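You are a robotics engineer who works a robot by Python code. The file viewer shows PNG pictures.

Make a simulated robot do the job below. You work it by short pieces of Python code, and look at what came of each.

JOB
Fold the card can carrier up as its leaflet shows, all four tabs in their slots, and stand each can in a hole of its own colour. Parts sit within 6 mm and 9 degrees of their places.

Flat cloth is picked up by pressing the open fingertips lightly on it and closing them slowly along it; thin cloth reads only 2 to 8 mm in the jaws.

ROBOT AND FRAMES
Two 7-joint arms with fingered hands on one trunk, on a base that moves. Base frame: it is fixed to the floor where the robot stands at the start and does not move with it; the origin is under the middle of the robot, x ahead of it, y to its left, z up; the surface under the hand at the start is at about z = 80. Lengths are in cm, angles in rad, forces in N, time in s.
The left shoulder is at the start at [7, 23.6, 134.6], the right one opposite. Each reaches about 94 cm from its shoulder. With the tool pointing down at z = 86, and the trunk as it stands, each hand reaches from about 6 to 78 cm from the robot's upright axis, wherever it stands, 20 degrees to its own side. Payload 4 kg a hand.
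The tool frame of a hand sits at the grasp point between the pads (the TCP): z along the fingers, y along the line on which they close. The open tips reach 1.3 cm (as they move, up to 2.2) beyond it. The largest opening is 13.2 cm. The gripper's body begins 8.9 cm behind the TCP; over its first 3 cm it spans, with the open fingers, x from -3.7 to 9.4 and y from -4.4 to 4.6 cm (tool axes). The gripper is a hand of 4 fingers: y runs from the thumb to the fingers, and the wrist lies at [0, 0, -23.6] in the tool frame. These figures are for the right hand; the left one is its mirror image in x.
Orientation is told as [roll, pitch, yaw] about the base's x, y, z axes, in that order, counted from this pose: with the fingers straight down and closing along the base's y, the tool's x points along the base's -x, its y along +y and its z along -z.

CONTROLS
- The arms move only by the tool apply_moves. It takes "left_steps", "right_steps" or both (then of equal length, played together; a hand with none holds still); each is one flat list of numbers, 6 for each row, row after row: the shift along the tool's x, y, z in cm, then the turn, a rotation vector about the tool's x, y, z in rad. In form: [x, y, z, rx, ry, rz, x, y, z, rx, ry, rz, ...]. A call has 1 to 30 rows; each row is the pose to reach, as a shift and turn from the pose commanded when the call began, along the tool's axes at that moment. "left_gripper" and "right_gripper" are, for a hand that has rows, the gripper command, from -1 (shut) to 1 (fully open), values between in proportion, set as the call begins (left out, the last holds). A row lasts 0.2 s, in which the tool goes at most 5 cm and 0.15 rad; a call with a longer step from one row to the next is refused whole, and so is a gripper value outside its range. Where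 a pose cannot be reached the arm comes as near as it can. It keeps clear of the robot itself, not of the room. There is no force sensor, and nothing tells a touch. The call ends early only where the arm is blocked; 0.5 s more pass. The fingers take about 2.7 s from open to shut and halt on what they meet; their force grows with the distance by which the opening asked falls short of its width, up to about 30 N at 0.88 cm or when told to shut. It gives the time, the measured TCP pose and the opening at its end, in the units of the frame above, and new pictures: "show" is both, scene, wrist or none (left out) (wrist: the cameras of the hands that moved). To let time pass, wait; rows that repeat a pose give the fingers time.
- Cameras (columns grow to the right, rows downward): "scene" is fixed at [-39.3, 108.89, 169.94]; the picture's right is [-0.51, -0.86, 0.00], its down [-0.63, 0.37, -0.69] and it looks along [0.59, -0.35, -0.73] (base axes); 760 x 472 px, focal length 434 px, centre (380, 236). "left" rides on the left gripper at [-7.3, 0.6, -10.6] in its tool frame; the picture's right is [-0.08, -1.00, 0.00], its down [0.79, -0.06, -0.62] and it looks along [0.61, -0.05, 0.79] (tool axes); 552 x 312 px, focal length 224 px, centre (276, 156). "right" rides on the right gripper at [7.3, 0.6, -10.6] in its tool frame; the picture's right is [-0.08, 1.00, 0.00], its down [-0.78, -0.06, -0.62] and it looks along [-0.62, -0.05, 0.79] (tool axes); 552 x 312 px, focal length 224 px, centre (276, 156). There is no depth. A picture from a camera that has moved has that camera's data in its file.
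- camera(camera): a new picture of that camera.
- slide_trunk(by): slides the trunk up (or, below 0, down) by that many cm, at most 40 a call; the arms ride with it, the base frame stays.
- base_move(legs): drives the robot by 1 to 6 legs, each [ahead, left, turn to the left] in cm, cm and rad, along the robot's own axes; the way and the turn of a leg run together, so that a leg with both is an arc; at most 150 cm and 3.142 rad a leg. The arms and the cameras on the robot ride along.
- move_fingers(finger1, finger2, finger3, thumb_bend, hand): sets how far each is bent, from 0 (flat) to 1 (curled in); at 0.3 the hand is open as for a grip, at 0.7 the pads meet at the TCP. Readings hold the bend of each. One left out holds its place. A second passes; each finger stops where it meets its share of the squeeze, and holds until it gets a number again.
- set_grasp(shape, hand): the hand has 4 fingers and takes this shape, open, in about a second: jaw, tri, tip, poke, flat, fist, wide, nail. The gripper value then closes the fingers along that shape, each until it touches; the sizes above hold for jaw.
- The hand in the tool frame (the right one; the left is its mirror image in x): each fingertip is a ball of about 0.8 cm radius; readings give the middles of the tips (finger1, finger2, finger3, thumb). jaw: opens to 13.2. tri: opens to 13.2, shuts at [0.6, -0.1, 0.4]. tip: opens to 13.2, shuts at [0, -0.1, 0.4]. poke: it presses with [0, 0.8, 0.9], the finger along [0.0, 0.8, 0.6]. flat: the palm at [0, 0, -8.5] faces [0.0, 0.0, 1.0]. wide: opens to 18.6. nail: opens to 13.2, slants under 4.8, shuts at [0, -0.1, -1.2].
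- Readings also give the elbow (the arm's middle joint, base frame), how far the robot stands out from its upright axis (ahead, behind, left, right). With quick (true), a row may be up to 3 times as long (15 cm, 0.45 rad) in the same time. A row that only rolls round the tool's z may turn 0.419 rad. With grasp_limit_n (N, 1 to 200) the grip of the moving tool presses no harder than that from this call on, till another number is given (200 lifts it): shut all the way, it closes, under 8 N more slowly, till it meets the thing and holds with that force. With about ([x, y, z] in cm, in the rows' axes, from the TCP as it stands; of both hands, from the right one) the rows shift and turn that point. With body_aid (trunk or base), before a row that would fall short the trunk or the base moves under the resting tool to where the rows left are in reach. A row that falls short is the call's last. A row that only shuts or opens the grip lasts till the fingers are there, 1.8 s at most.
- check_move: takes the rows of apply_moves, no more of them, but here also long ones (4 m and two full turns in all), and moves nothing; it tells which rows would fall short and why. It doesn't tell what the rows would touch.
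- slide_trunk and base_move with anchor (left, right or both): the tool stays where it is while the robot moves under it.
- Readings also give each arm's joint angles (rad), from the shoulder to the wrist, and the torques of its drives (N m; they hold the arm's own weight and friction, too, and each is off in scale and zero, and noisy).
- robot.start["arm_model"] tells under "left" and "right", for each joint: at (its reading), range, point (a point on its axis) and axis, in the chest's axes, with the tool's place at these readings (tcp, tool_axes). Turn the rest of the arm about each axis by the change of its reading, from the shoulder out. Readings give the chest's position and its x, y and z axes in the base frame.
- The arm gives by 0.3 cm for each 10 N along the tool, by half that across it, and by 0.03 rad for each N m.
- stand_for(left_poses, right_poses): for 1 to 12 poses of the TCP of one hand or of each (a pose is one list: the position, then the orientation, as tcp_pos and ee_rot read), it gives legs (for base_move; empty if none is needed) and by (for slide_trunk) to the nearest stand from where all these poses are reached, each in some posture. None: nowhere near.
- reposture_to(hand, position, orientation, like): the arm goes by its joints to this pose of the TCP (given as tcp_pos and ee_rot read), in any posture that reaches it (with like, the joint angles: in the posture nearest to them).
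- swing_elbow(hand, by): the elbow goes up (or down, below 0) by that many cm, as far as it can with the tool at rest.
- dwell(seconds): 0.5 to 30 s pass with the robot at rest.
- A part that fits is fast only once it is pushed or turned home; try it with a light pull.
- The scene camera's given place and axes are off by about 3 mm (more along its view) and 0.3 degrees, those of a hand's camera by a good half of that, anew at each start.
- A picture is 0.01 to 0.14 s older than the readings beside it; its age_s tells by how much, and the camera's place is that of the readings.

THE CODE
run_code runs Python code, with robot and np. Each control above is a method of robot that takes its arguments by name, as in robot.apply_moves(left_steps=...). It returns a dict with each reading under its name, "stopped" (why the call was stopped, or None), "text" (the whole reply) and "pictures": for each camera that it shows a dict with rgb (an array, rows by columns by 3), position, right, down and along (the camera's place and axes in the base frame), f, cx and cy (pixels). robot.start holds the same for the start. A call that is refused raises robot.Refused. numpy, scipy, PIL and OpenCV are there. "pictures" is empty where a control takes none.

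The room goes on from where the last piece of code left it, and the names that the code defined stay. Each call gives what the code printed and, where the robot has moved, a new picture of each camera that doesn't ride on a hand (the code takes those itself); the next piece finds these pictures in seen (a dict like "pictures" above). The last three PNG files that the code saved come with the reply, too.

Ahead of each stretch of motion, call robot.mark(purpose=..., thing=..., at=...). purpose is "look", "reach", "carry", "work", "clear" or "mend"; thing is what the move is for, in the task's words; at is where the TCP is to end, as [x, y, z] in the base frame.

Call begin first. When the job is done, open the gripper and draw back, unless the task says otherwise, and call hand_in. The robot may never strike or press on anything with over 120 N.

Request:
begin()

```text
The code runs in /workdir/runs/start0.
time_s: 0.0
left_tcp_pos: [34.78, 44.11, 103.89]
left_ee_rot: [-0.001, 0.001, -0.002]
left_grip_width: 13.18
left_shape: jaw
left_bend: [0.3, 0.3, 0.3, 0.3]
left_fingertips: [[-2.3, 7.35, 0.45], [-0.07, 7.47, 0.55], [2.28, 7.34, 0.54], [0.07, -7.65, 0.38]]
left_joint angles: [-0.103, 1.993, -0.176, 2.265, -1.086, 0.147, -2.426]
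left_joint torques: [7.21, 12.48, 6.84, -1.08, 0.11, 0.08, 0.16]
left_elbow: [11.47, 55.39, 147.84]
right_tcp_pos: [48.39, 2.27, 103.62]
right_ee_rot: [-0.001, 0.003, 0.0]
right_grip_width: 13.22
right_shape: jaw
right_bend: [0.3, 0.3, 0.3, 0.3]
right_fingertips: [[2.26, 7.36, 0.49], [0.0, 7.4, 0.47], [-2.37, 7.35, 0.5], [0.07, -7.49, 0.37]]
right_joint angles: [1.854, 0.108, -1.911, 1.681, -1.232, 0.244, 1.567]
right_joint torques: [20.7, 4.71, 9.3, -2.24, 0.12, 0.28, 0.12]
right_elbow: [40.58, -24.22, 143.31]
trunk travel left (down, up): [-82.5, 11.5]
robot x, y, heading: [-0.15, -0.01, -0.002]
stands out: [52.4, 28.8, 64.0, 30.5]
chest position: [0.31, 0.35, 134.57]
chest axes: [[1.0, 0.0, -0.003], [0.0, 1.0, -0.0018], [0.003, 0.0018, 1.0]]
at 0 s; pictures: scene
```

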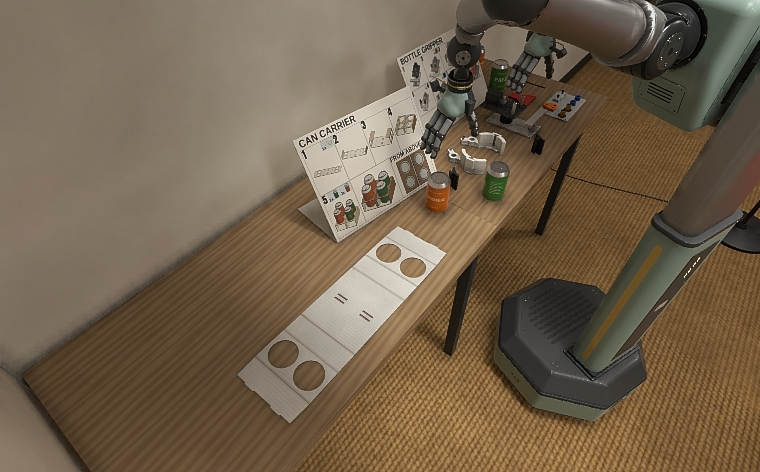

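```python
from PIL import Image
import cv2
print(robot.start.keys())
print(robot.start['arm_model'])
P={}
for c in ['scene','left','right']:
    r=robot.camera(camera=c)
    P[c]=r['pictures'][c]
    print(c,{k:v for k,v in P[c].items() if k!='rgb'})
def save(im,name,crop=None,s=1):
    a=im['rgb'] if isinstance(im,dict) else im
    if crop: a=a[crop[1]:crop[3],crop[0]:crop[2]]
    if s!=1: a=cv2.resize(a,None,fx=s,fy=s,interpolation=cv2.INTER_CUBIC)
    Image.fromarray(a).save(name)
save(P['scene'],'s.png',(280,70,480,250),6)
save(P['left'],'l.png',None,2.5)
save(P['right'],'r.png',None,2.5)
```

```text
dict_keys(['stopped', 'text', 'time_s', 'left_tcp_pos', 'left_ee_rot', 'left_grip_width', 'left_shape', 'left_bend', 'left_fingertips', 'left_joint angles', 'left_joint torques', 'left_elbow', 'right_tcp_pos', 'right_ee_rot', 'right_grip_width', 'right_shape', 'right_bend', 'right_fingertips', 'right_joint angles', 'right_joint torques', 'right_elbow', 'trunk travel left (down, up)', 'robot x, y, heading', 'stands out', 'chest position', 'chest axes', 'pictures', 'arm_model'])
{'left': {'at': [-0.10228, 1.99404, -0.17645, 2.26614, -1.08472, 0.14608, -2.42548], 'range': [[-1.15192, 2.96706], [-0.40143, 2.56563], [-2.56563, 2.56563], [0.03491, 2.51327], [-1.46608, 1.46608], [-2.00713, 2.00713], [-3.00197, 3.00197]], 'point': [[6.6, 15.98, 0.08], [6.6, 23.3, 0.09], [7.02, 32.8, 4.37], [11.04, 55.18, 13.54], [33.07, 42.73, 1.12], [33.86, 43.61, -6.64], [33.89, 43.62, -12.13]], 'axis': [[0.0, -1.0, -0.0018], [0.9951, 0.0002, -0.0991], [-0.0407, -0.911, -0.4103], [-0.2637, 0.4059, -0.8751], [-0.6487, -0.746, -0.1506], [-0.7544, 0.6564, -0.002], [-0.0049, -0.0025, 1.0]], 'slides': [False, False, False, False, False, False, False], 'tcp': [33.98, 43.67, -30.27], 'tool_axes': [[-1.0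, -0.0001, -0.0049], [-0.0001, 1.0, 0.0025], [0.0049, 0.0025, -1.0]]}, 'right': {'at': [1.85371, 0.10751, -1.91183, 1.6804, -1.23255, 0.24452, 1.56678], 'range': [[-1.15192, 2.96706], [-0.40143, 2.56563], [-2.56563, 2.56563], [0.03491, 2.51327], [-1.46608, 1.46608], [-2.00713, 2.00713], [-3.00197, 3.00197]], 'point': [[6.6, -16.47, 0.02], [6.6, -23.8, 0.0], [16.54, -24.92, 2.92], [40.33, -24.6, 8.83], [45.78, 1.82, 0.65], [47.71, 1.83, -6.96], [47.74, 1.84, -12.46]], 'axis': [[0.0, -1.0, -0.0018], [0.2821, 0.0018, -0.9594], [0.9539, -0.1078, 0.2803], [-0.2314, 0.3309, 0.9149], [0.9691, -0.0046, 0.2468], [0.0042, 1.0, 0.002], [0.0049, 0.002, -1.0]], 'slides': [False, False, False, False, False, False, False], 'tcp': [47.83, 1.88, -30.59], 'tool_axes': [[-1.0, 0.0001, -0.0049], [0.0001, 1.0, 0.002], [0.0049, 0.002, -1.0]]}}
scene {'position': array([-39.3 , 108.89, 169.94]), 'right': array([-0.5084, -0.8611,  0.    ]), 'down': array([-0.6261,  0.3696, -0.6865]), 'along': array([ 0.5912, -0.349 , -0.7271]), 'f': 434.3, 'cx': 380.0, 'cy': 236.0, 'age_s': 0.06}
left {'position': array([ 41.91,  44.63, 114.49]), 'right': array([ 0.0765, -0.9971,  0.0021]), 'down': array([-0.7839, -0.0588,  0.6182]), 'along': array([-0.6163, -0.0489, -0.7861]), 'f': 223.8, 'cx': 276.0, 'cy': 156.0, 'age_s': 0.045}
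right {'position': array([ 41.15,   2.74, 114.27]), 'right': array([ 0.0768,  0.9971, -0.0028]), 'down': array([ 0.7854, -0.0587,  0.6162]), 'along': array([ 0.6142, -0.0495, -0.7876]), 'f': 223.8, 'cx': 276.0, 'cy': 156.0, 'age_s': 0.044}
at 0 s; pictures: s.png, l.png, r.png
```

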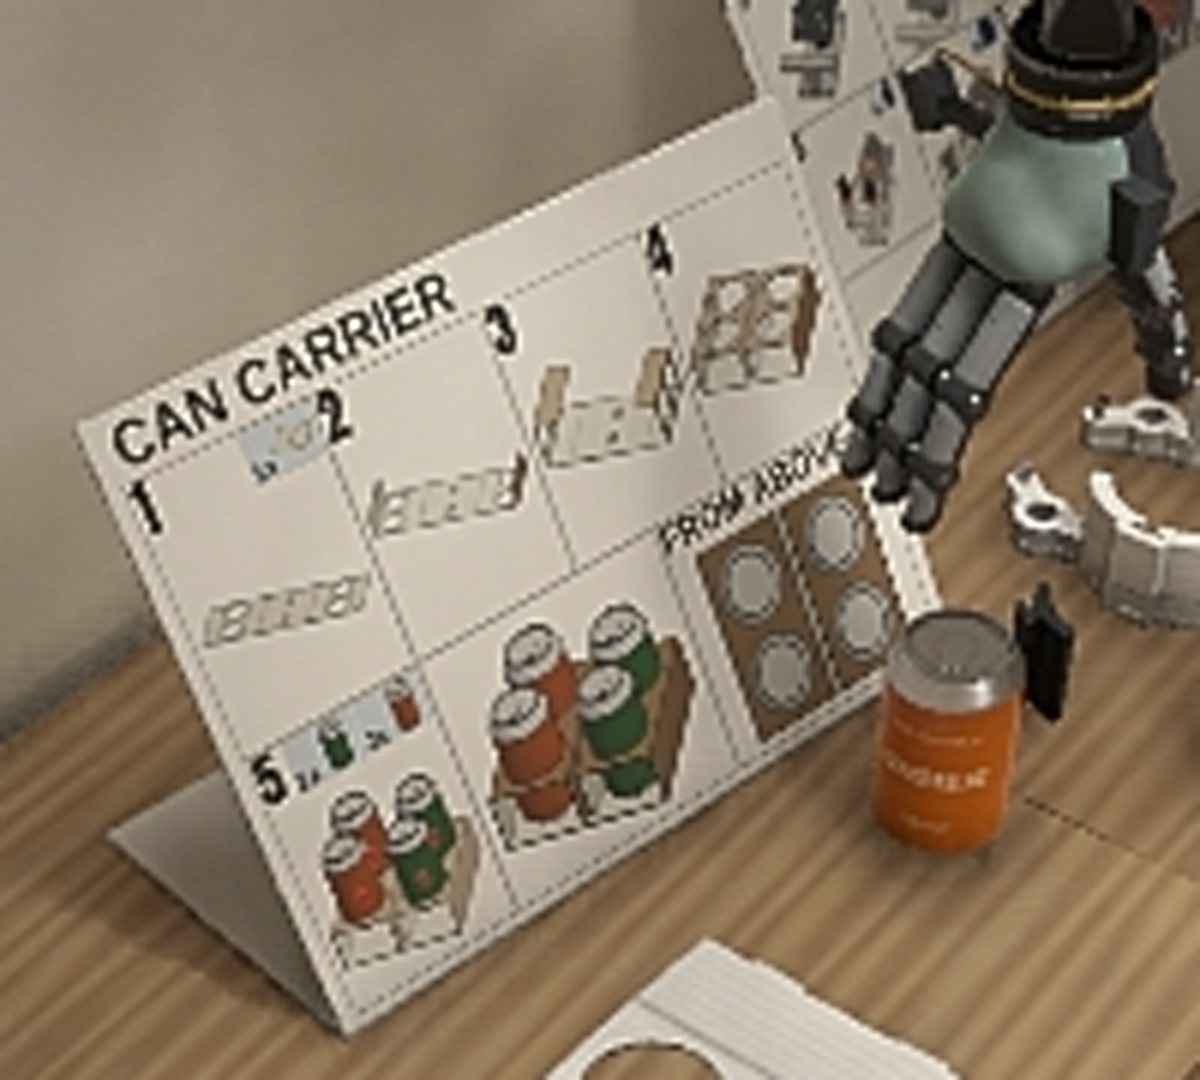

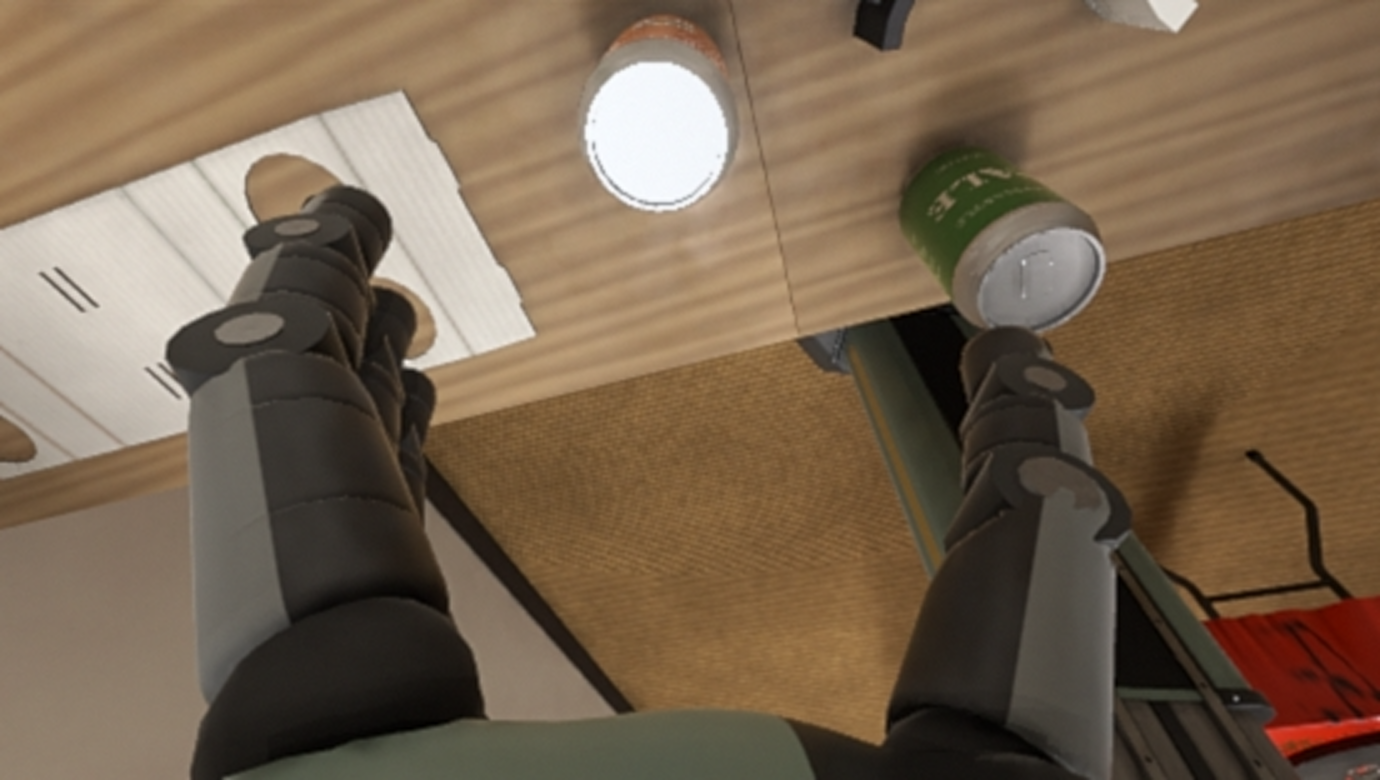

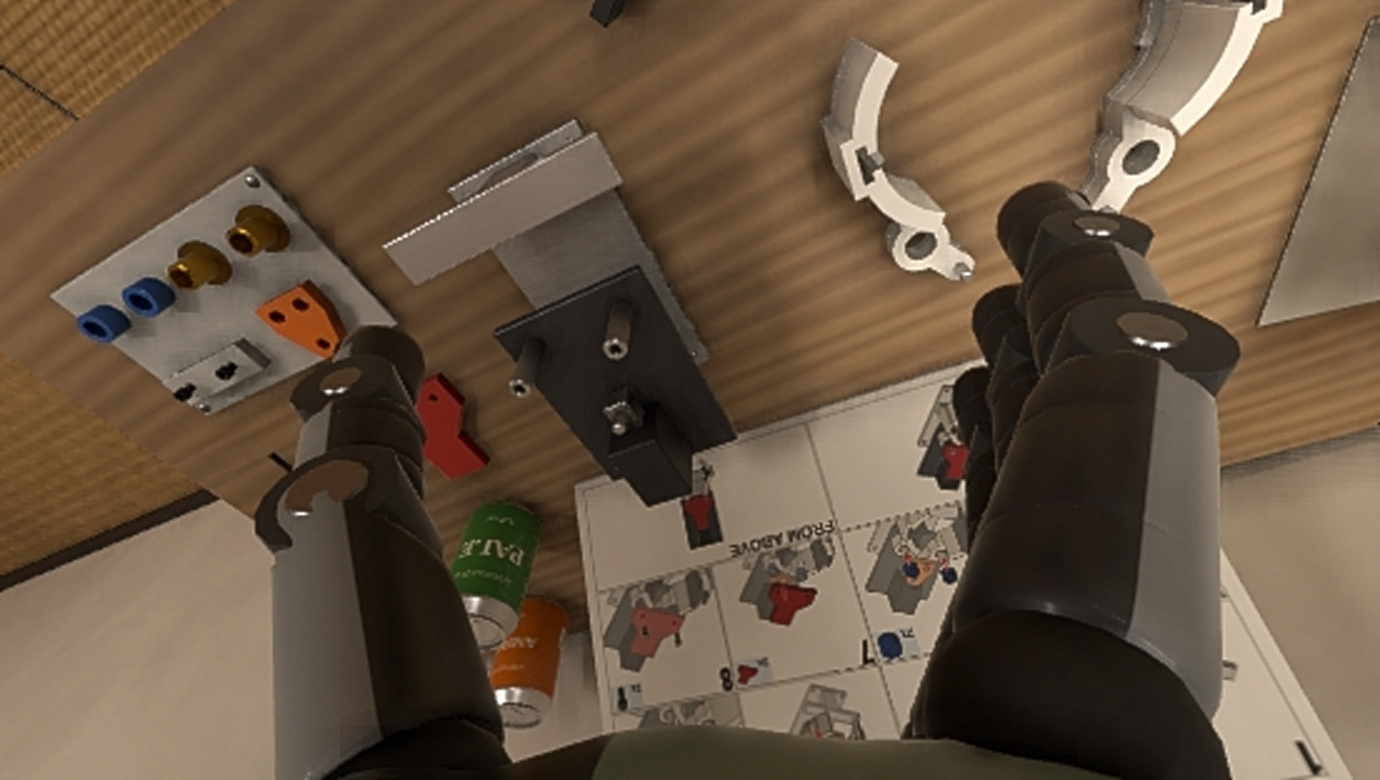

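```python
def ray(p,u,v):
    d=p['along']+p['right']*(u-p['cx'])/p['f']+p['down']*(v-p['cy'])/p['f']
    return d/np.linalg.norm(d)
def bp(p,u,v,z=80):
    d=ray(p,u,v); t=(z-p['position'][2])/d[2]; return p['position']+t*d
def proj(p,X):
    X=np.asarray(X,float)-p['position']
    return np.stack([p['cx']+p['f']*(X@p['right'])/(X@p['along']),p['cy']+p['f']*(X@p['down'])/(X@p['along'])],-1)
np.set_printoptions(precision=2,suppress=True,linewidth=150)
def ortho(p,x0,x1,y0,y1,z=80,s=10):
    # picture: up=+x, left=+y
    xs=np.arange(x1,x0,-1/s); ys=np.arange(y1,y0,-1/s)
    X,Y=np.meshgrid(xs,ys,indexing='ij')
    uv=proj(p,np.stack([X,Y,np.full_like(X,z)],-1)).astype(np.float32)
    return cv2.remap(p['rgb'],uv[...,0],uv[...,1],cv2.INTER_CUBIC)
# average multiple scene pictures
def avg(c,n=6):
    ps=[robot.camera(camera=c)['pictures'][c] for i in range(n)]
    p=dict(ps[-1]); p['rgb']=np.mean([q['rgb'].astype(float) for q in ps],0).round().astype(np.uint8); return p
S=avg('scene')
save(S,'s.png',(225,210,465,430),5)
save(ortho(S,-20,100,-50,140,80,7),'o.png')
save(S,'s2.png',(420,20,620,220),6)
for uv in [(238,375),(290,421),(446,253),(398,227)]: print(bp(S,*uv))
```

```text
[ 13.61 113.72  80.  ]
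[ -1.38 107.73  80.  ]
[19.08 53.37 80.  ]
[34.27 59.39 80.  ]
at 0 s; pictures: s.png, o.png, s2.png
```

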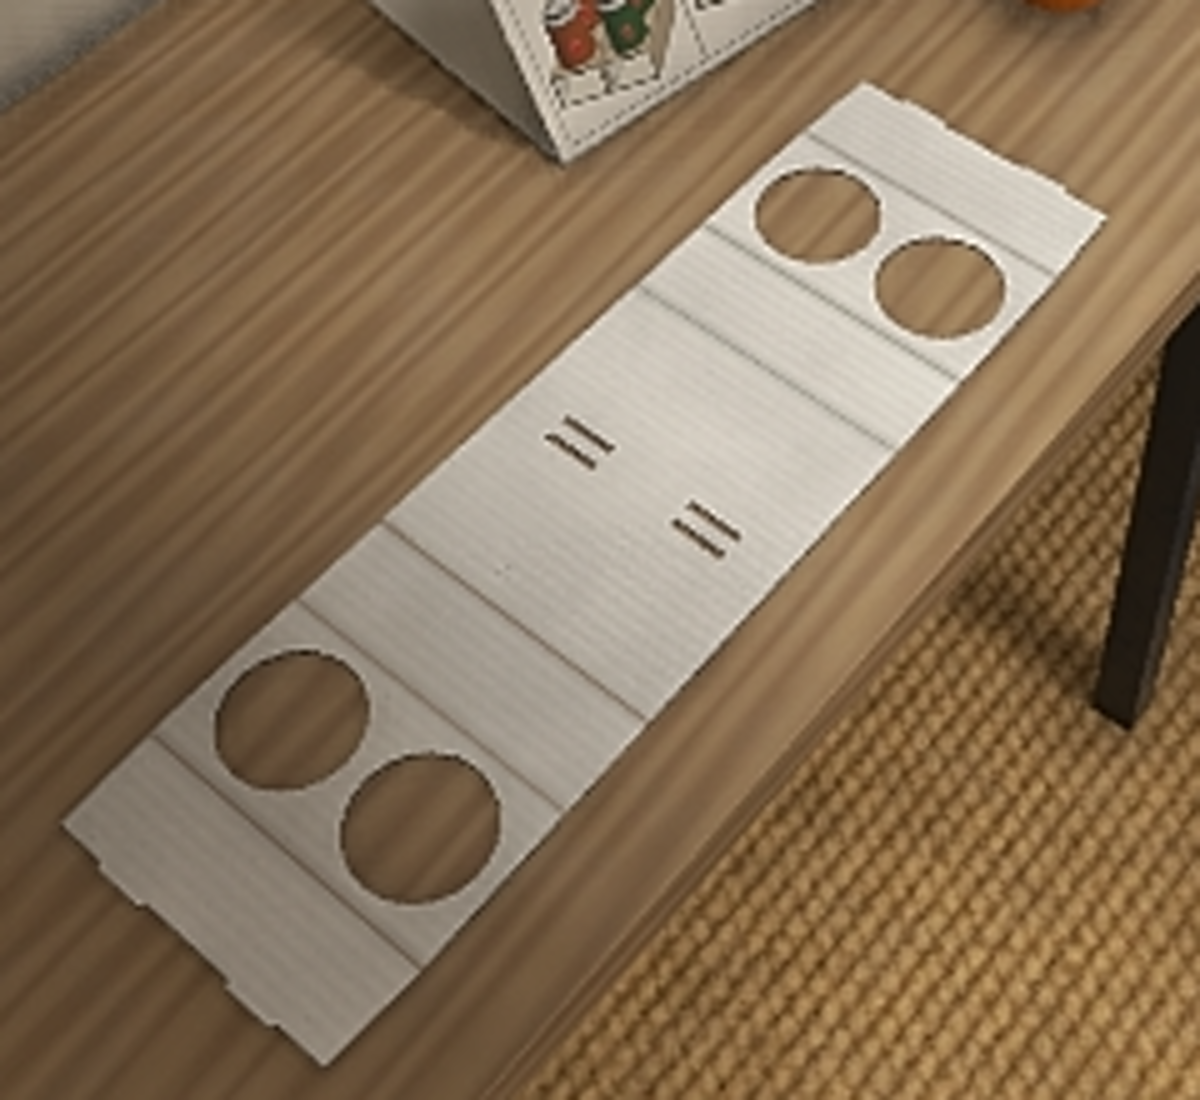

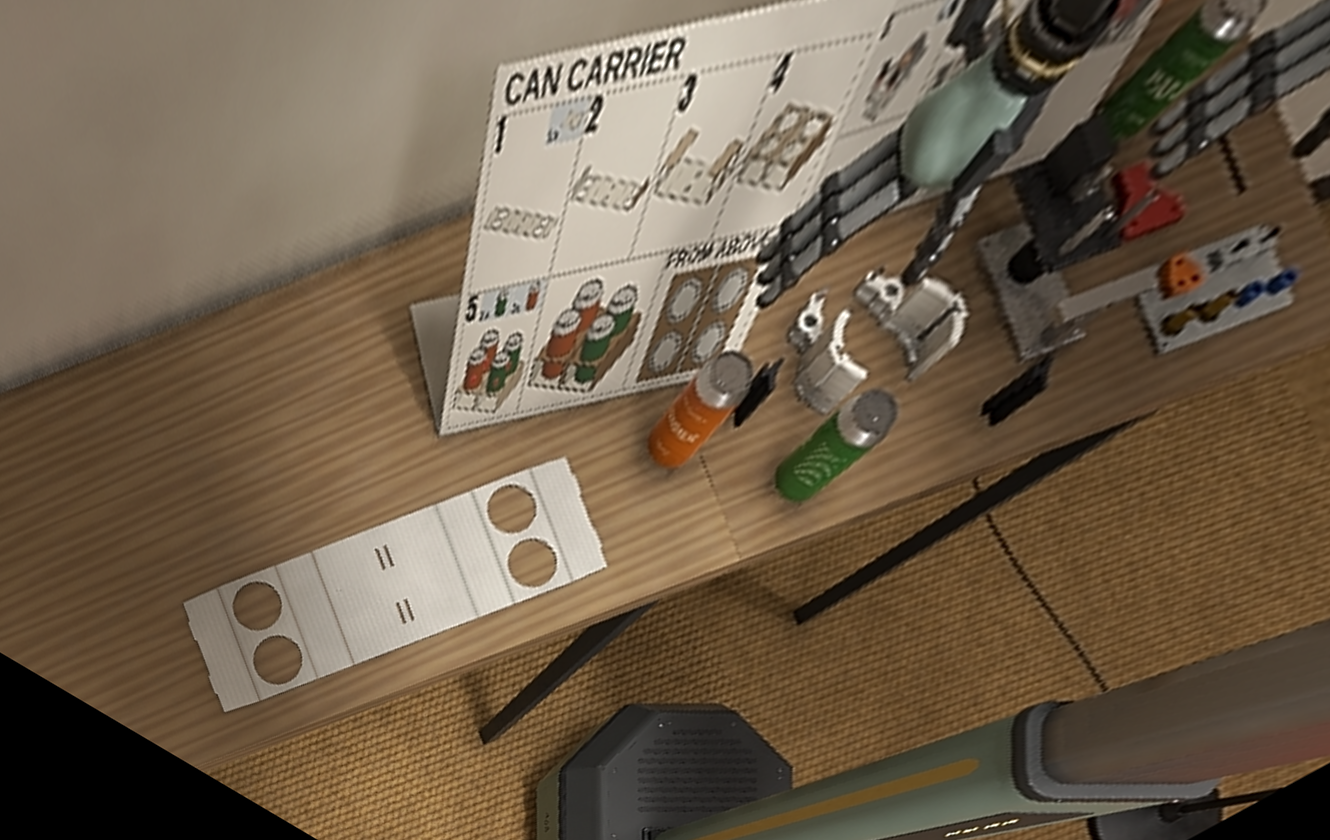

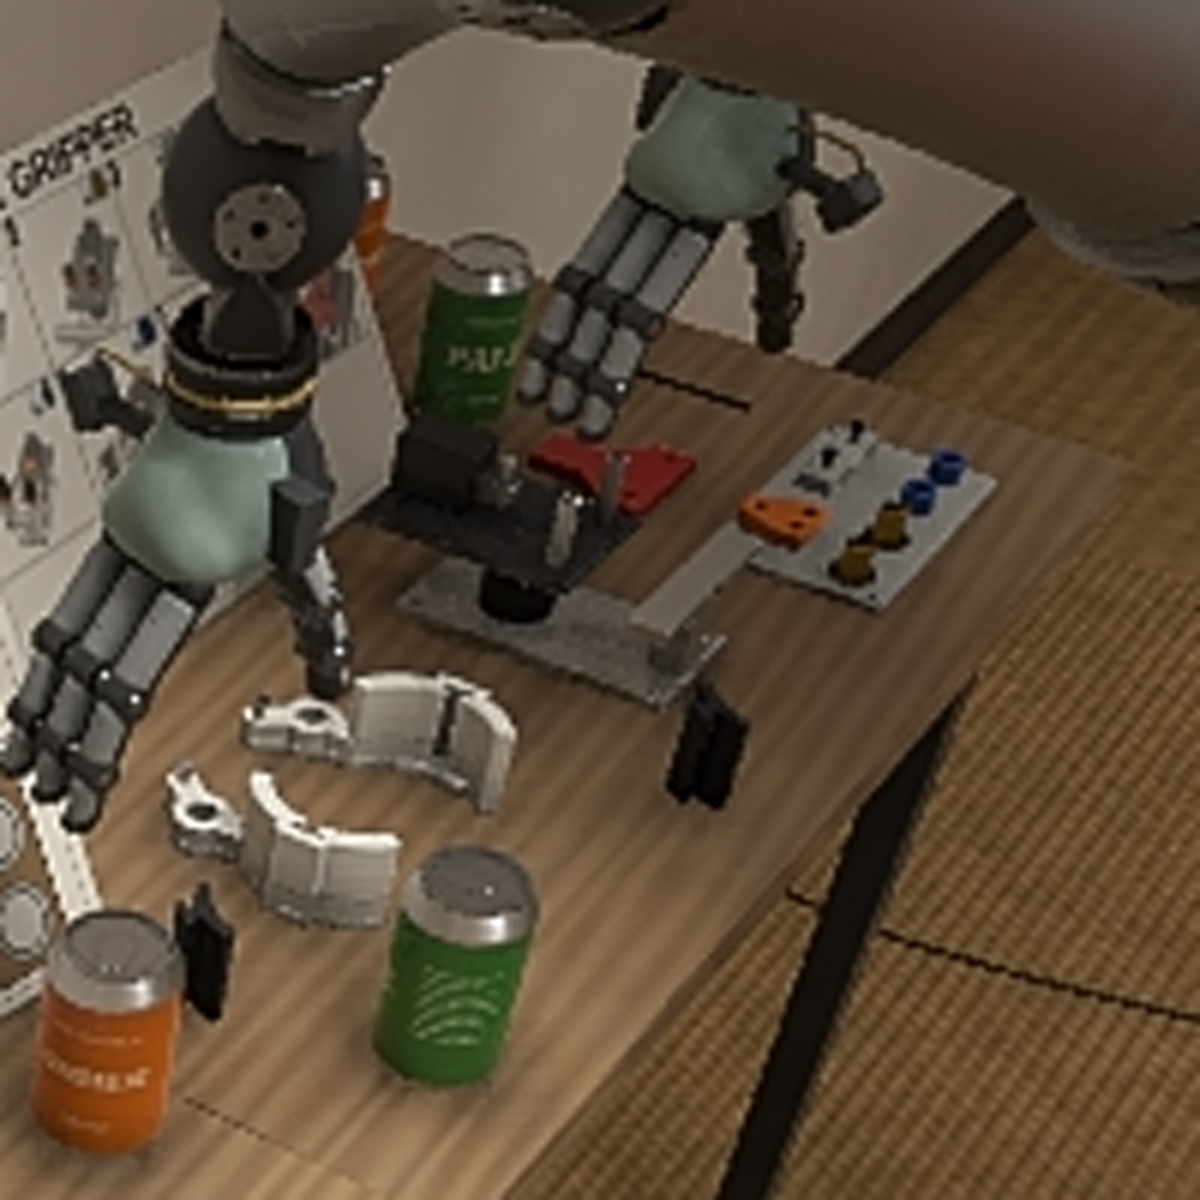

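```python
S=avg('scene',12)
cs=[bp(S,225+u/5-0.4,210+v/5-0.4,80.2) for u,v in [(62,823),(324,1067),(1107,215),(864,82)]]
print(np.array(cs))
C0=np.mean(cs,0); 
eu=(cs[2]+cs[3]-cs[0]-cs[1]); eu/=np.linalg.norm(eu)   # toward right (green)
ev=np.array([-eu[1],eu[0],0])  # away from robot
print(C0,eu,ev,np.arctan2(ev[1],ev[0]))
def orthoF(p,O,eu,ev,u0,u1,v0,v1,s=20):
    us=np.arange(u0,u1,1/s); vs=np.arange(v1,v0,-1/s)
    U,V=np.meshgrid(us,vs)
    X=O+U[...,None]*eu+V[...,None]*ev
    uv=proj(p,X).astype(np.float32)
    return cv2.remap(p['rgb'],uv[...,0],uv[...,1],cv2.INTER_CUBIC)
o=orthoF(S,C0,eu,ev,-35,35,-15,15,22)
save(o,'o.png')
src=np.float32([[280+78/6,70+428/6],[280+775/6,70+95/6],[280+985/6,70+680/6],[280+347/6,70+1037/6]])-0.4
dst=np.float32([[0,0],[1500,0],[1500,1100],[0,1100]])
H=cv2.getPerspectiveTransform(src,dst)
save(cv2.warpPerspective(S['rgb'],H,(1500,1100),flags=cv2.INTER_LANCZOS4),'lf.png')
```

```text
[[ 13.79 113.84  80.2 ]
 [ -1.77 107.99  80.2 ]
 [ 19.07  53.41  80.2 ]
 [ 34.54  59.43  80.2 ]]
[16.41 83.67 80.2 ] [ 0.36 -0.93  0.  ] [0.93 0.36 0.  ] 0.3645670293441972
at 0 s; pictures: o.png, lf.png
```

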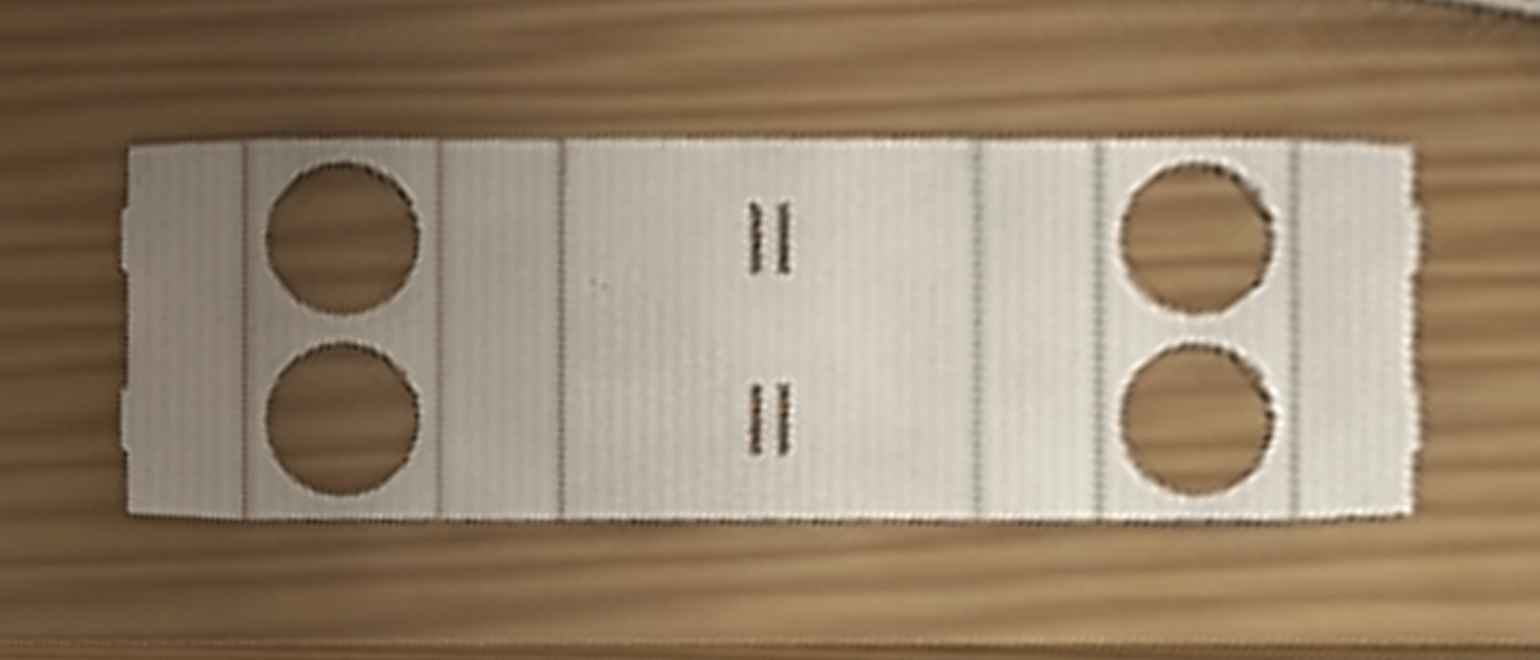

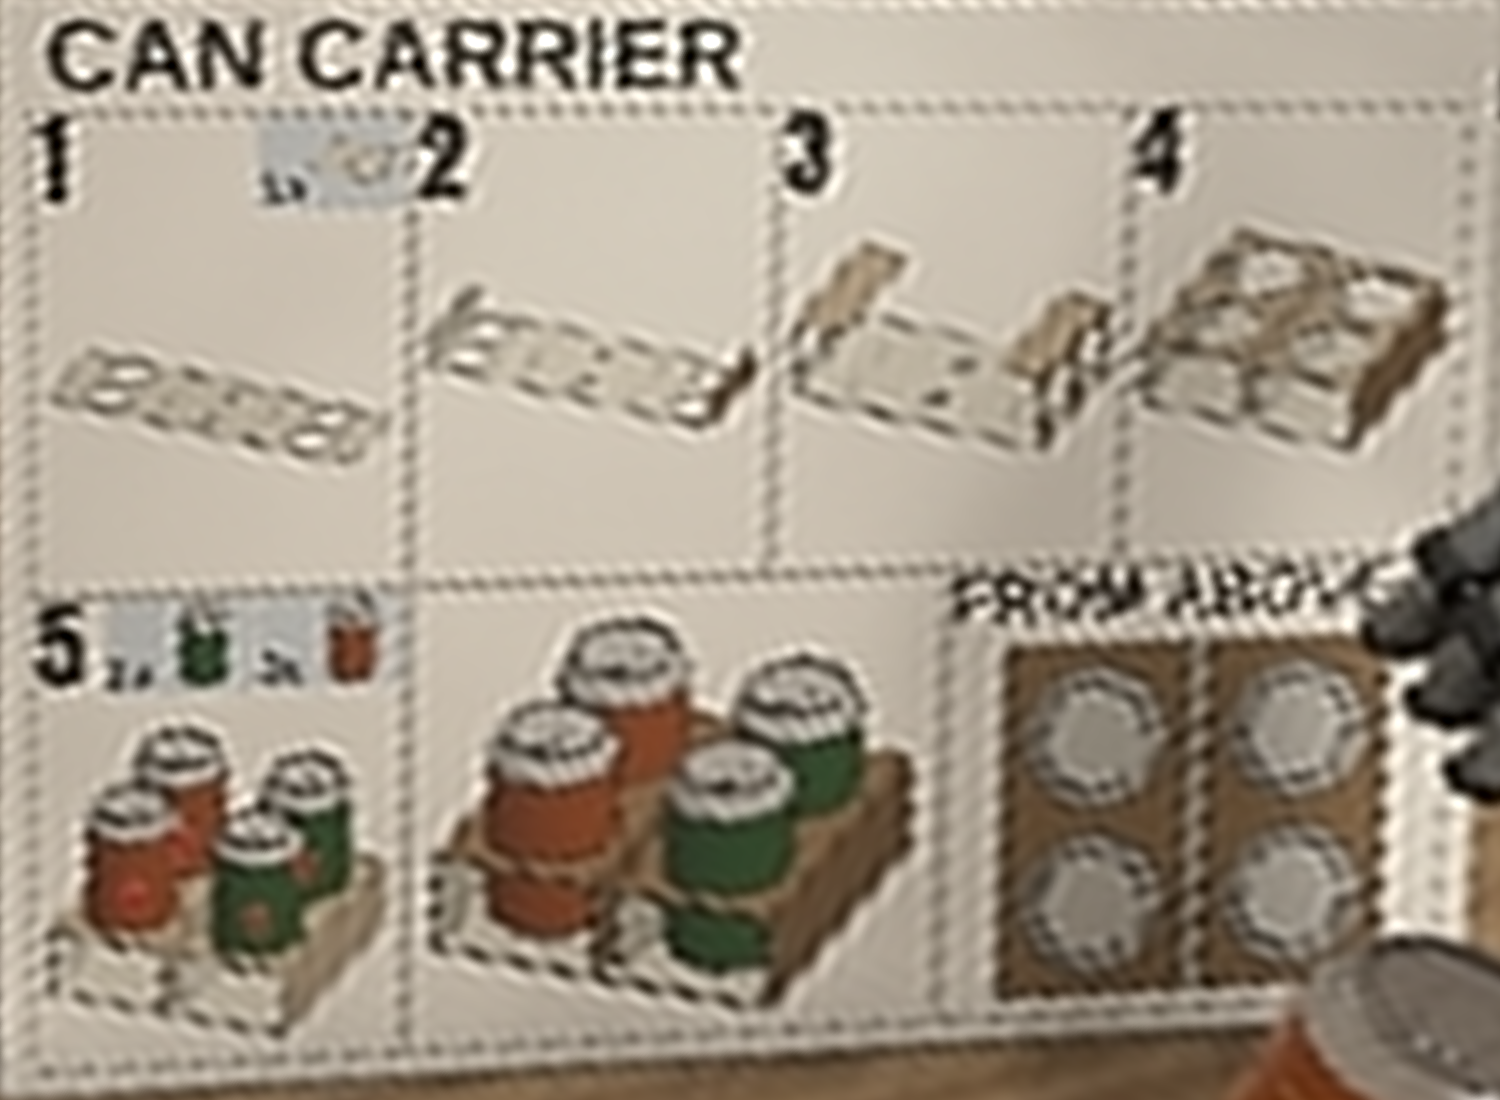

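```python
def cf(X): 
    d=np.asarray(X,float)-C0; return np.array([d@eu,d@ev,X[2]])
def wf(u,v,z): 
    X=C0+u*eu+v*ev; X=X.copy(); X[2]=z; return X
L=avg('left',6); Rr=avg('right',6)
print('table corner',cf(bp(S,24,378)),cf(bp(S,94,471)))
print('leg foot',cf(bp(S,449,354,0)),cf(bp(S,540,235,0)))
print('left wall baseboard',cf(bp(L,430/2.5,470/2.5,0)),cf(bp(L,625/2.5,710/2.5,0)))
print('edge L',[cf(bp(L,u/2.5,v/2.5)) for u,v in [(0,527),(440,424),(798,338),(1379,200)]])
print('card corners L',[cf(bp(L,u/2.5-.3,v/2.5-.3,80.2)) for u,v in [(402,90),(536,336)]])
print('robot',cf(np.array([0,0,0.])), 'cam',cf(S['position']))
print('lamp',cf(bp(S,742,238,0)))
print('chair',cf(bp(L,1252/2.5,455/2.5,0)),cf(bp(L,1170/2.5,570/2.5,0)))
o=orthoF(S,wf(0,0,80),eu,ev,-70,140,-40,45,7)
save(o,'o.png')
o=orthoF(L,wf(0,0,0),eu,ev,-120,200,-250,30,4)
save(o,'o2.png')
save(S,'s.png',None,2)
```

```text
table corner [-58.54  43.98  80.  ] [-58.26  14.07  80.  ]
leg foot [46.12 -9.47  0.  ] [136.41 -10.06   0.  ]
left wall baseboard [-61.23 -83.32  -0.  ] [ -63.93 -252.29    0.  ]
edge L [array([-30.82, -13.22,  80.  ]), array([ 17.21, -13.66,  80.  ]), array([ 46.87, -13.74,  80.  ]), array([ 83.16, -13.95,  80.  ])]
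card corners L [array([28.78,  8.63, 80.2 ]), array([28.68, -7.94, 80.2 ])]
robot [ 72.32 -45.16   0.  ] cam [-43.43 -43.05 169.94]
lamp [201.79 -95.64   0.  ]
chair [ 168.23 -145.4     0.  ] [ 158.27 -201.17    0.  ]
at 0 s; pictures: o.png, o2.png, s.png
```

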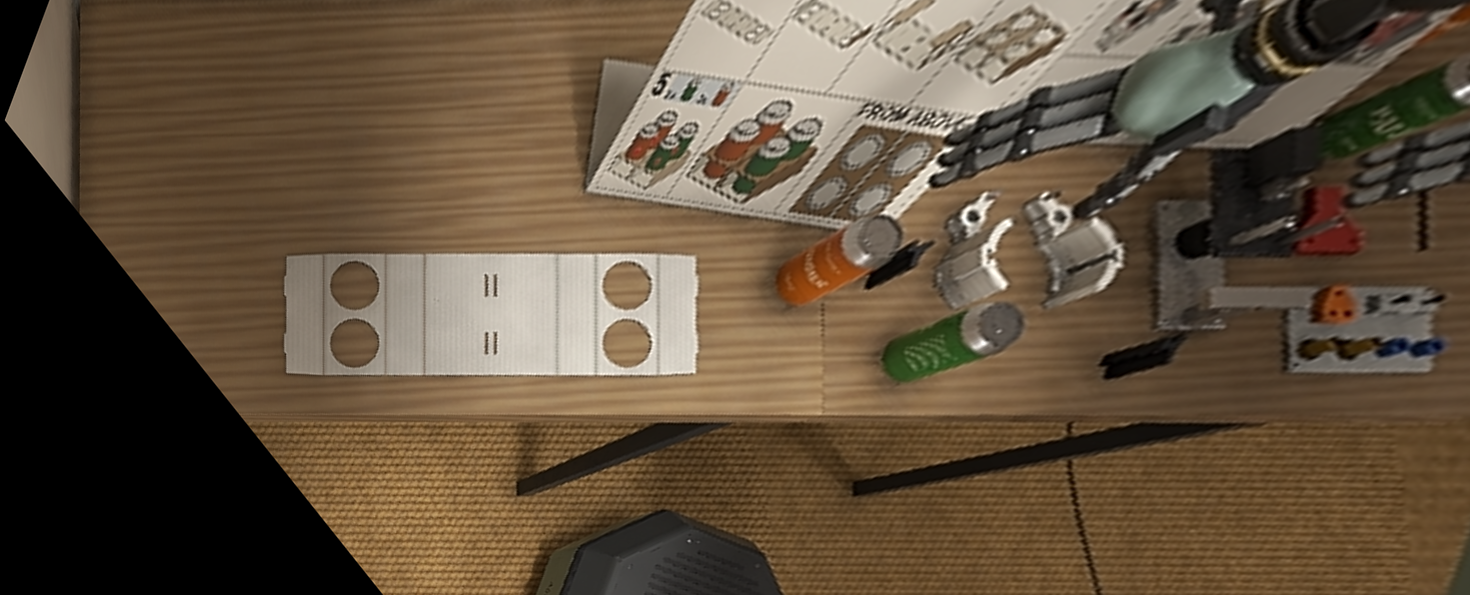

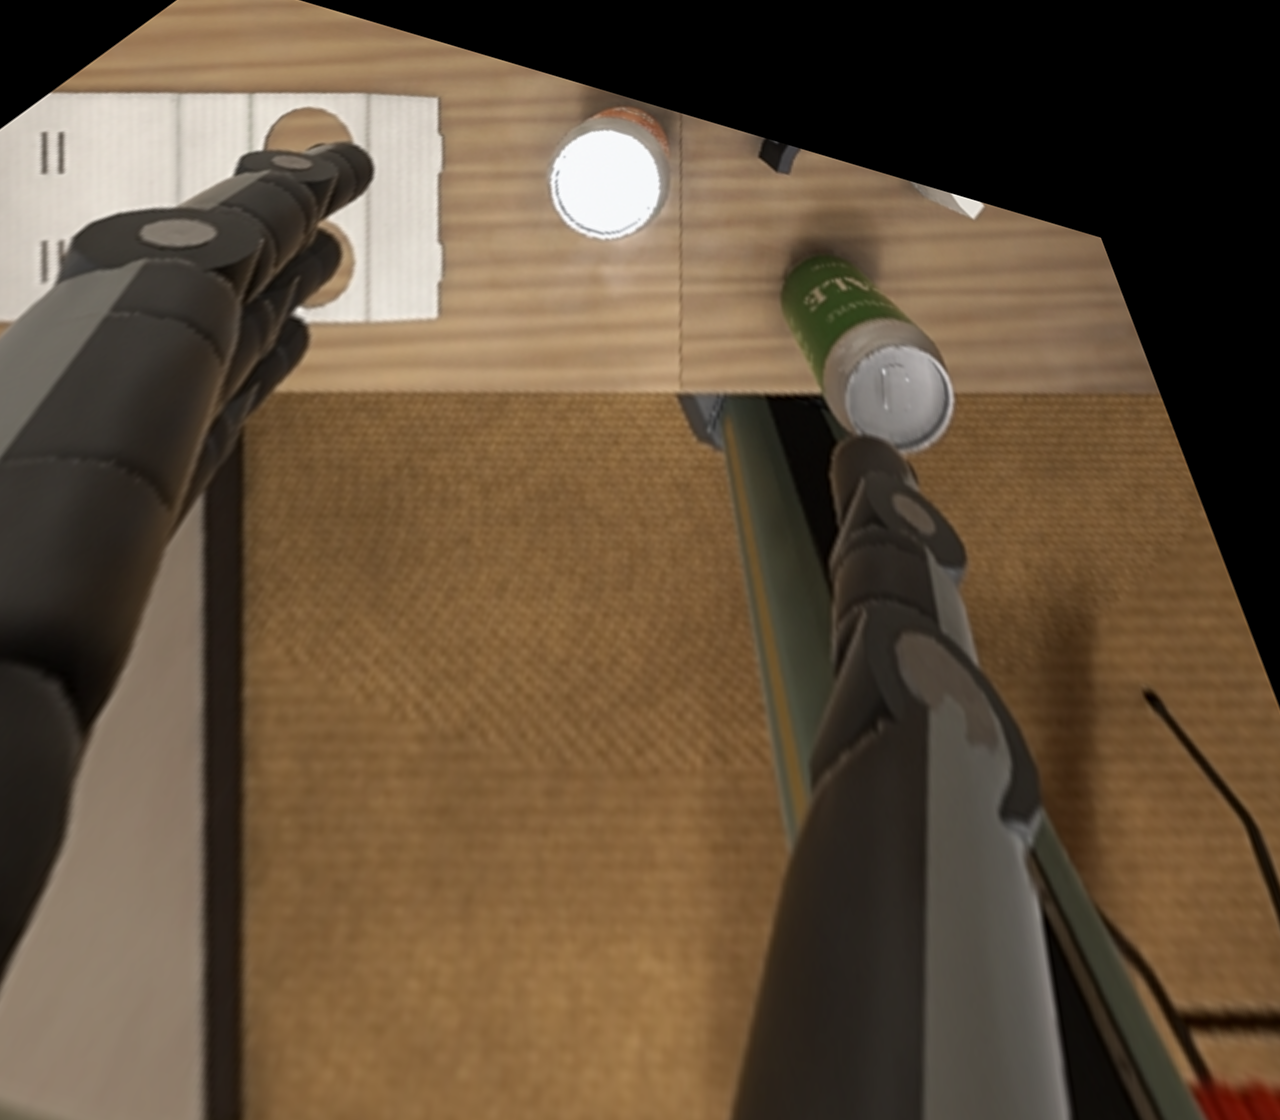

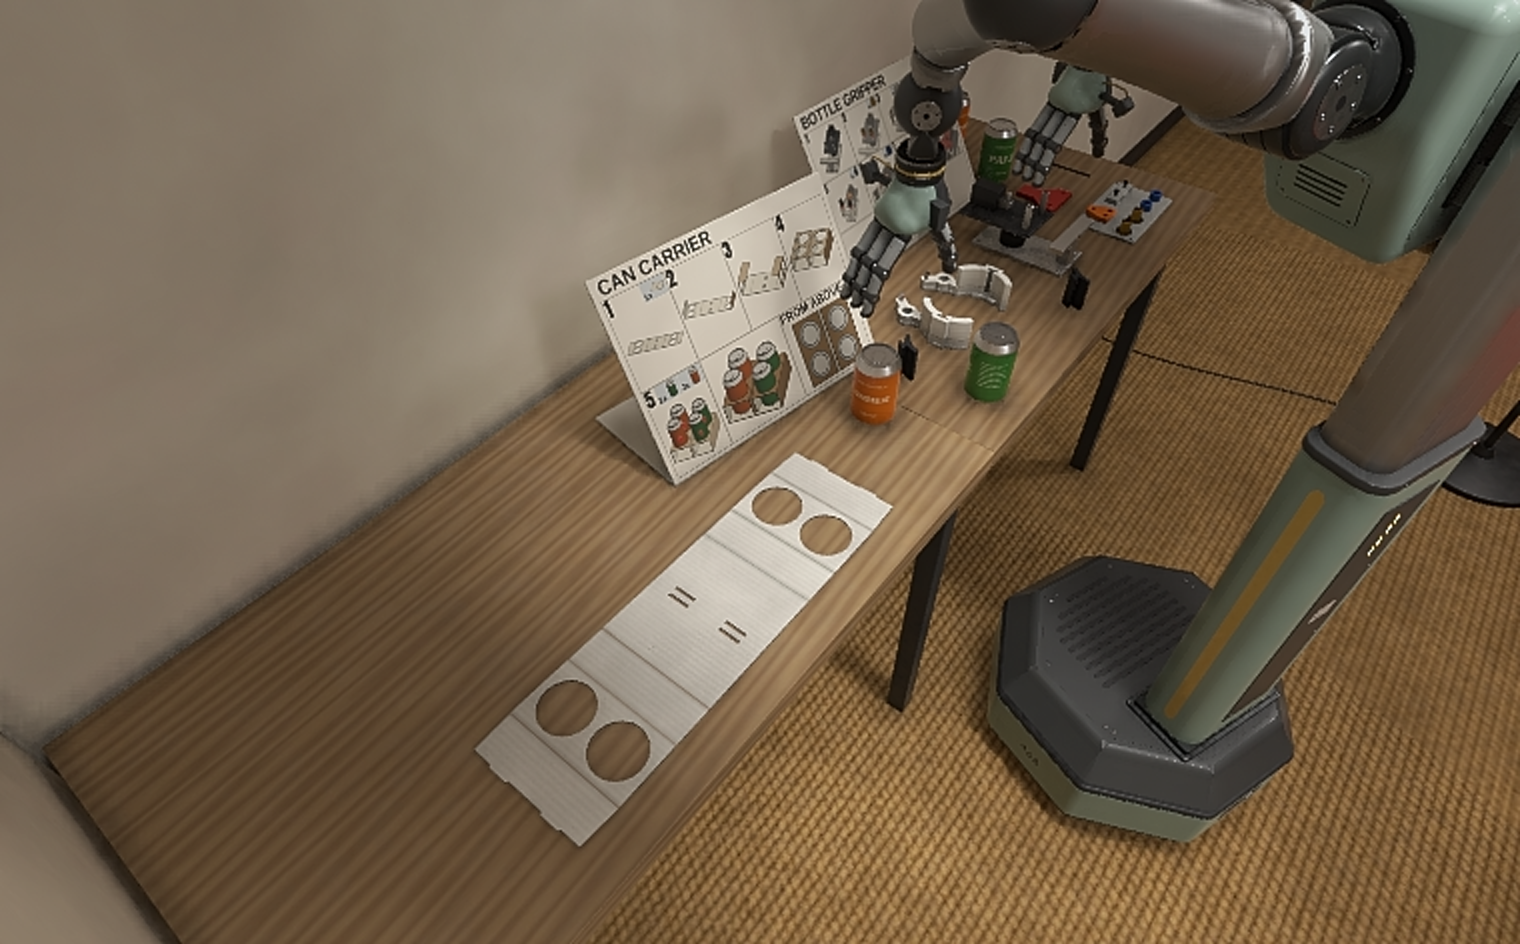

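```python
from scipy.spatial.transform import Rotation as Rot
from scipy.optimize import least_squares
AM=robot.start['arm_model']
R0=np.diag([-1.,1,-1])
def rpy2R(e): return Rot.from_euler('xyz',e).as_matrix()@R0
def R2rpy(R): return Rot.from_matrix(R@R0.T).as_euler('xyz')
def fk(h,q,full=False):
    m=AM[h]; R=np.eye(3); t=np.zeros(3); pts=[]
    for i in range(7):
        a=np.array(m['axis'][i]); a=a/np.linalg.norm(a); p=np.array(m['point'][i])
        pts.append(R@p+t)
        Ri=Rot.from_rotvec(a*(q[i]-m['at'][i])).as_matrix()
        t=t+R@(p-Ri@p); R=R@Ri
    T=R@np.array(m['tcp'])+t; A=R@np.array(m['tool_axes']).T
    return (T,A,np.array(pts)) if full else (T,A)
def ik(h,T,A,q0,w=0.02,qref=None):
    rg=np.array(AM[h]['range']); qref=q0 if qref is None else qref
    def f(q):
        t,a=fk(h,q)
        return np.r_[(t-T),20*Rot.from_matrix(a@A.T).as_rotvec(),w*(q-qref)]
    s=least_squares(f,np.clip(q0,rg[:,0]+.021,rg[:,1]-.021),bounds=(rg[:,0]+.02,rg[:,1]-.02))
    return s.x,np.linalg.norm(s.fun[:6])
# chest frame: x ahead, y left.  flap direction angle phi (0 = outward, 90 = up)
def flapR(h,phi):
    s=-1 if h=='right' else 1    # outward y sign
    d=np.array([0,s*np.cos(phi),np.sin(phi)])
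    n_out=np.array([0,s*np.sin(phi),-np.cos(phi)])
    z=np.array([1.,0,0]); y=n_out; x=np.cross(y,z)
    return np.stack([x,y,z],1)
rng=np.random.default_rng(0)
for h in ['right','left']:
  s=-1 if h=='right' else 1
  for dx,dz in [(70,-30),(60,-40),(75,-15)]:
    sols=[]
    for k in range(14):
        rg=np.array(AM[h]['range']); q0=rng.uniform(rg[:,0],rg[:,1])
        q,e=ik(h,np.array([dx,s*26,dz]),flapR(h,0),q0,0.001)
        if e<0.05: sols.append(np.r_[q,fk(h,q,True)[2][3]])
    print(h,dx,dz); print(np.array(sorted(sols,key=lambda r:r[6])))
```

```text
right 70 -30
[[  0.03   0.18  -0.11   1.76   0.11  -0.22  -2.98  10.83 -29.65 -34.11]
 [  0.03   0.18  -0.11   1.76   0.11  -0.22  -2.98  10.83 -29.65 -34.11]
 [  0.15   0.53  -0.52   1.74   0.46  -0.28  -2.69  13.85 -39.89 -30.07]
 [  0.15   0.54  -0.54   1.74   0.47  -0.29  -2.68  14.04 -40.23 -29.84]
 [  0.29   0.69  -0.81   1.73   0.65  -0.35  -2.53  16.94 -44.11 -26.39]
 [  0.73   0.85  -1.49   1.69   0.94  -0.53  -2.26  23.76 -47.79 -18.6 ]
 [  0.87   0.85  -1.68   1.68   1.01  -0.59  -2.19  25.66 -47.9  -16.49]
 [  0.06  -0.21   0.29   1.75  -0.28  -0.24   2.98  11.87 -17.45 -33.88]]
right 60 -40
[[ -0.16   0.47  -0.48   1.73   0.54  -0.    -2.75   4.48 -38.16 -31.7 ]
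 [ -0.11   0.54  -0.59   1.72   0.65  -0.03  -2.69   6.05 -40.24 -30.75]
 [  0.12   0.72  -1.     1.69   0.93  -0.16  -2.51  11.6  -44.67 -27.48]
 [  0.8    0.76  -2.05   1.59   1.45  -0.55  -2.23  25.07 -45.58 -20.  ]
 [  1.32  -0.28   2.52   1.61   1.35  -1.95  -0.75  38.75 -15.85 -10.92]
 [  1.33  -0.27   2.55   1.62   1.3   -1.94  -0.73  38.97 -16.17 -10.5 ]
 [  1.33  -0.27   2.55   1.62   1.3   -1.94  -0.73  38.97 -16.17 -10.5 ]
 [ -0.21  -0.21   0.31   1.75  -0.35   0.04   2.98   2.34 -17.29 -33.99]]
right 75 -15
[[  1.32   0.96  -1.79   1.83   0.64  -0.81  -1.93  28.23 -50.42  -6.27]
 [  1.73   0.85  -2.34   1.82   0.72  -0.91  -1.65  31.24 -48.42   1.69]
 [  1.86   0.76  -2.55   1.82   0.74  -0.97  -1.51  32.55 -46.52   5.14]
 [ -1.13   2.54   0.35   1.82   0.73  -1.05  -1.27  34.29 -42.59   9.83]
 [ -1.13   2.55   0.34   1.82   0.73  -1.05  -1.26  34.34 -42.45   9.96]
 [  0.33  -0.21   0.26   1.86  -0.22  -0.6    2.98  20.62 -17.3  -31.26]]
left 70 -30
[[  0.03   0.17  -0.09   1.75   0.09  -0.21  -2.98  10.76  29.08 -34.06]
 [  0.48   0.8   -1.11   1.71   0.79  -0.43  -2.38  19.95  46.29 -22.5 ]
 [  1.06   0.84  -1.96   1.66   1.1   -0.67  -2.08  28.19  47.19 -13.34]
 [  1.17   0.81  -2.13   1.65   1.15  -0.73  -2.02  29.85  46.56 -11.56]
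 [  1.39   0.68  -2.5    1.63   1.27  -0.88  -1.87  33.8   43.81  -7.44]
 [  0.14  -0.38   0.52   1.74  -0.48  -0.28   2.84  14.07  11.86 -32.01]
 [  0.14  -0.38   0.52   1.74  -0.48  -0.28   2.84  14.07  11.86 -32.01]
 [  0.07  -0.21   0.31   1.75  -0.3   -0.24   2.98  12.02  16.93 -33.78]
 [  0.07  -0.21   0.31   1.75  -0.3   -0.24   2.98  12.02  16.93 -33.78]
 [  0.07  -0.21   0.31   1.75  -0.3   -0.24   2.98  12.02  16.93 -33.78]]
left 60 -40
[[ -0.21   0.36  -0.32   1.74   0.39   0.04  -2.84   2.7   34.72 -32.64]
 [ -0.11   0.55  -0.59   1.72   0.64  -0.03  -2.68   5.95  39.95 -30.56]
 [  0.01   0.66  -0.82   1.7    0.82  -0.1   -2.57   9.18  42.97 -28.61]
 [  0.22   0.77  -1.17   1.67   1.03  -0.21  -2.44  13.85  45.43 -25.89]
 [  0.6    0.81  -1.74   1.62   1.3   -0.42  -2.29  21.11  46.24 -21.82]
 [ -0.13  -0.38   0.55   1.73  -0.59  -0.01   2.85   5.16  11.94 -32.86]
 [ -0.13  -0.38   0.55   1.73  -0.59  -0.01   2.85   5.16  11.94 -32.86]
 [ -0.21  -0.22   0.33   1.74  -0.37   0.04   2.98   2.53  16.79 -33.94]]
left 75 -15
[[  0.34   0.42  -0.29   1.86   0.16  -0.59  -2.74  20.15  36.87 -29.05]
 [  1.07   0.96  -1.47   1.83   0.58  -0.75  -2.05  26.46  50.07 -10.19]
 [  1.51   0.94  -2.05   1.83   0.68  -0.84  -1.81  29.35  49.62  -2.55]
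 [  1.56   0.92  -2.11   1.83   0.69  -0.86  -1.78  29.69  49.39  -1.66]
 [  1.69   0.88  -2.29   1.82   0.72  -0.89  -1.68  30.71  48.5    0.97]
 [ -1.13   2.54   0.34   1.82   0.74  -1.04  -1.27  34.2   42.23   9.94]
 [ -1.12   2.55   0.33   1.82   0.74  -1.04  -1.25  34.29  41.96  10.18]
 [  0.39  -0.38   0.45   1.85  -0.34  -0.63   2.83  21.89  11.68 -29.03]
 [  0.39  -0.38   0.45   1.85  -0.34  -0.63   2.83  21.89  11.68 -29.03]
 [  0.33  -0.22   0.28   1.85  -0.24  -0.61   2.98  20.75  16.68 -31.1 ]
 [  0.33  -0.22   0.28   1.85  -0.24  -0.61   2.98  20.75  16.68 -31.1 ]]
at 0 s; pictures: none, as the robot has not moved
```

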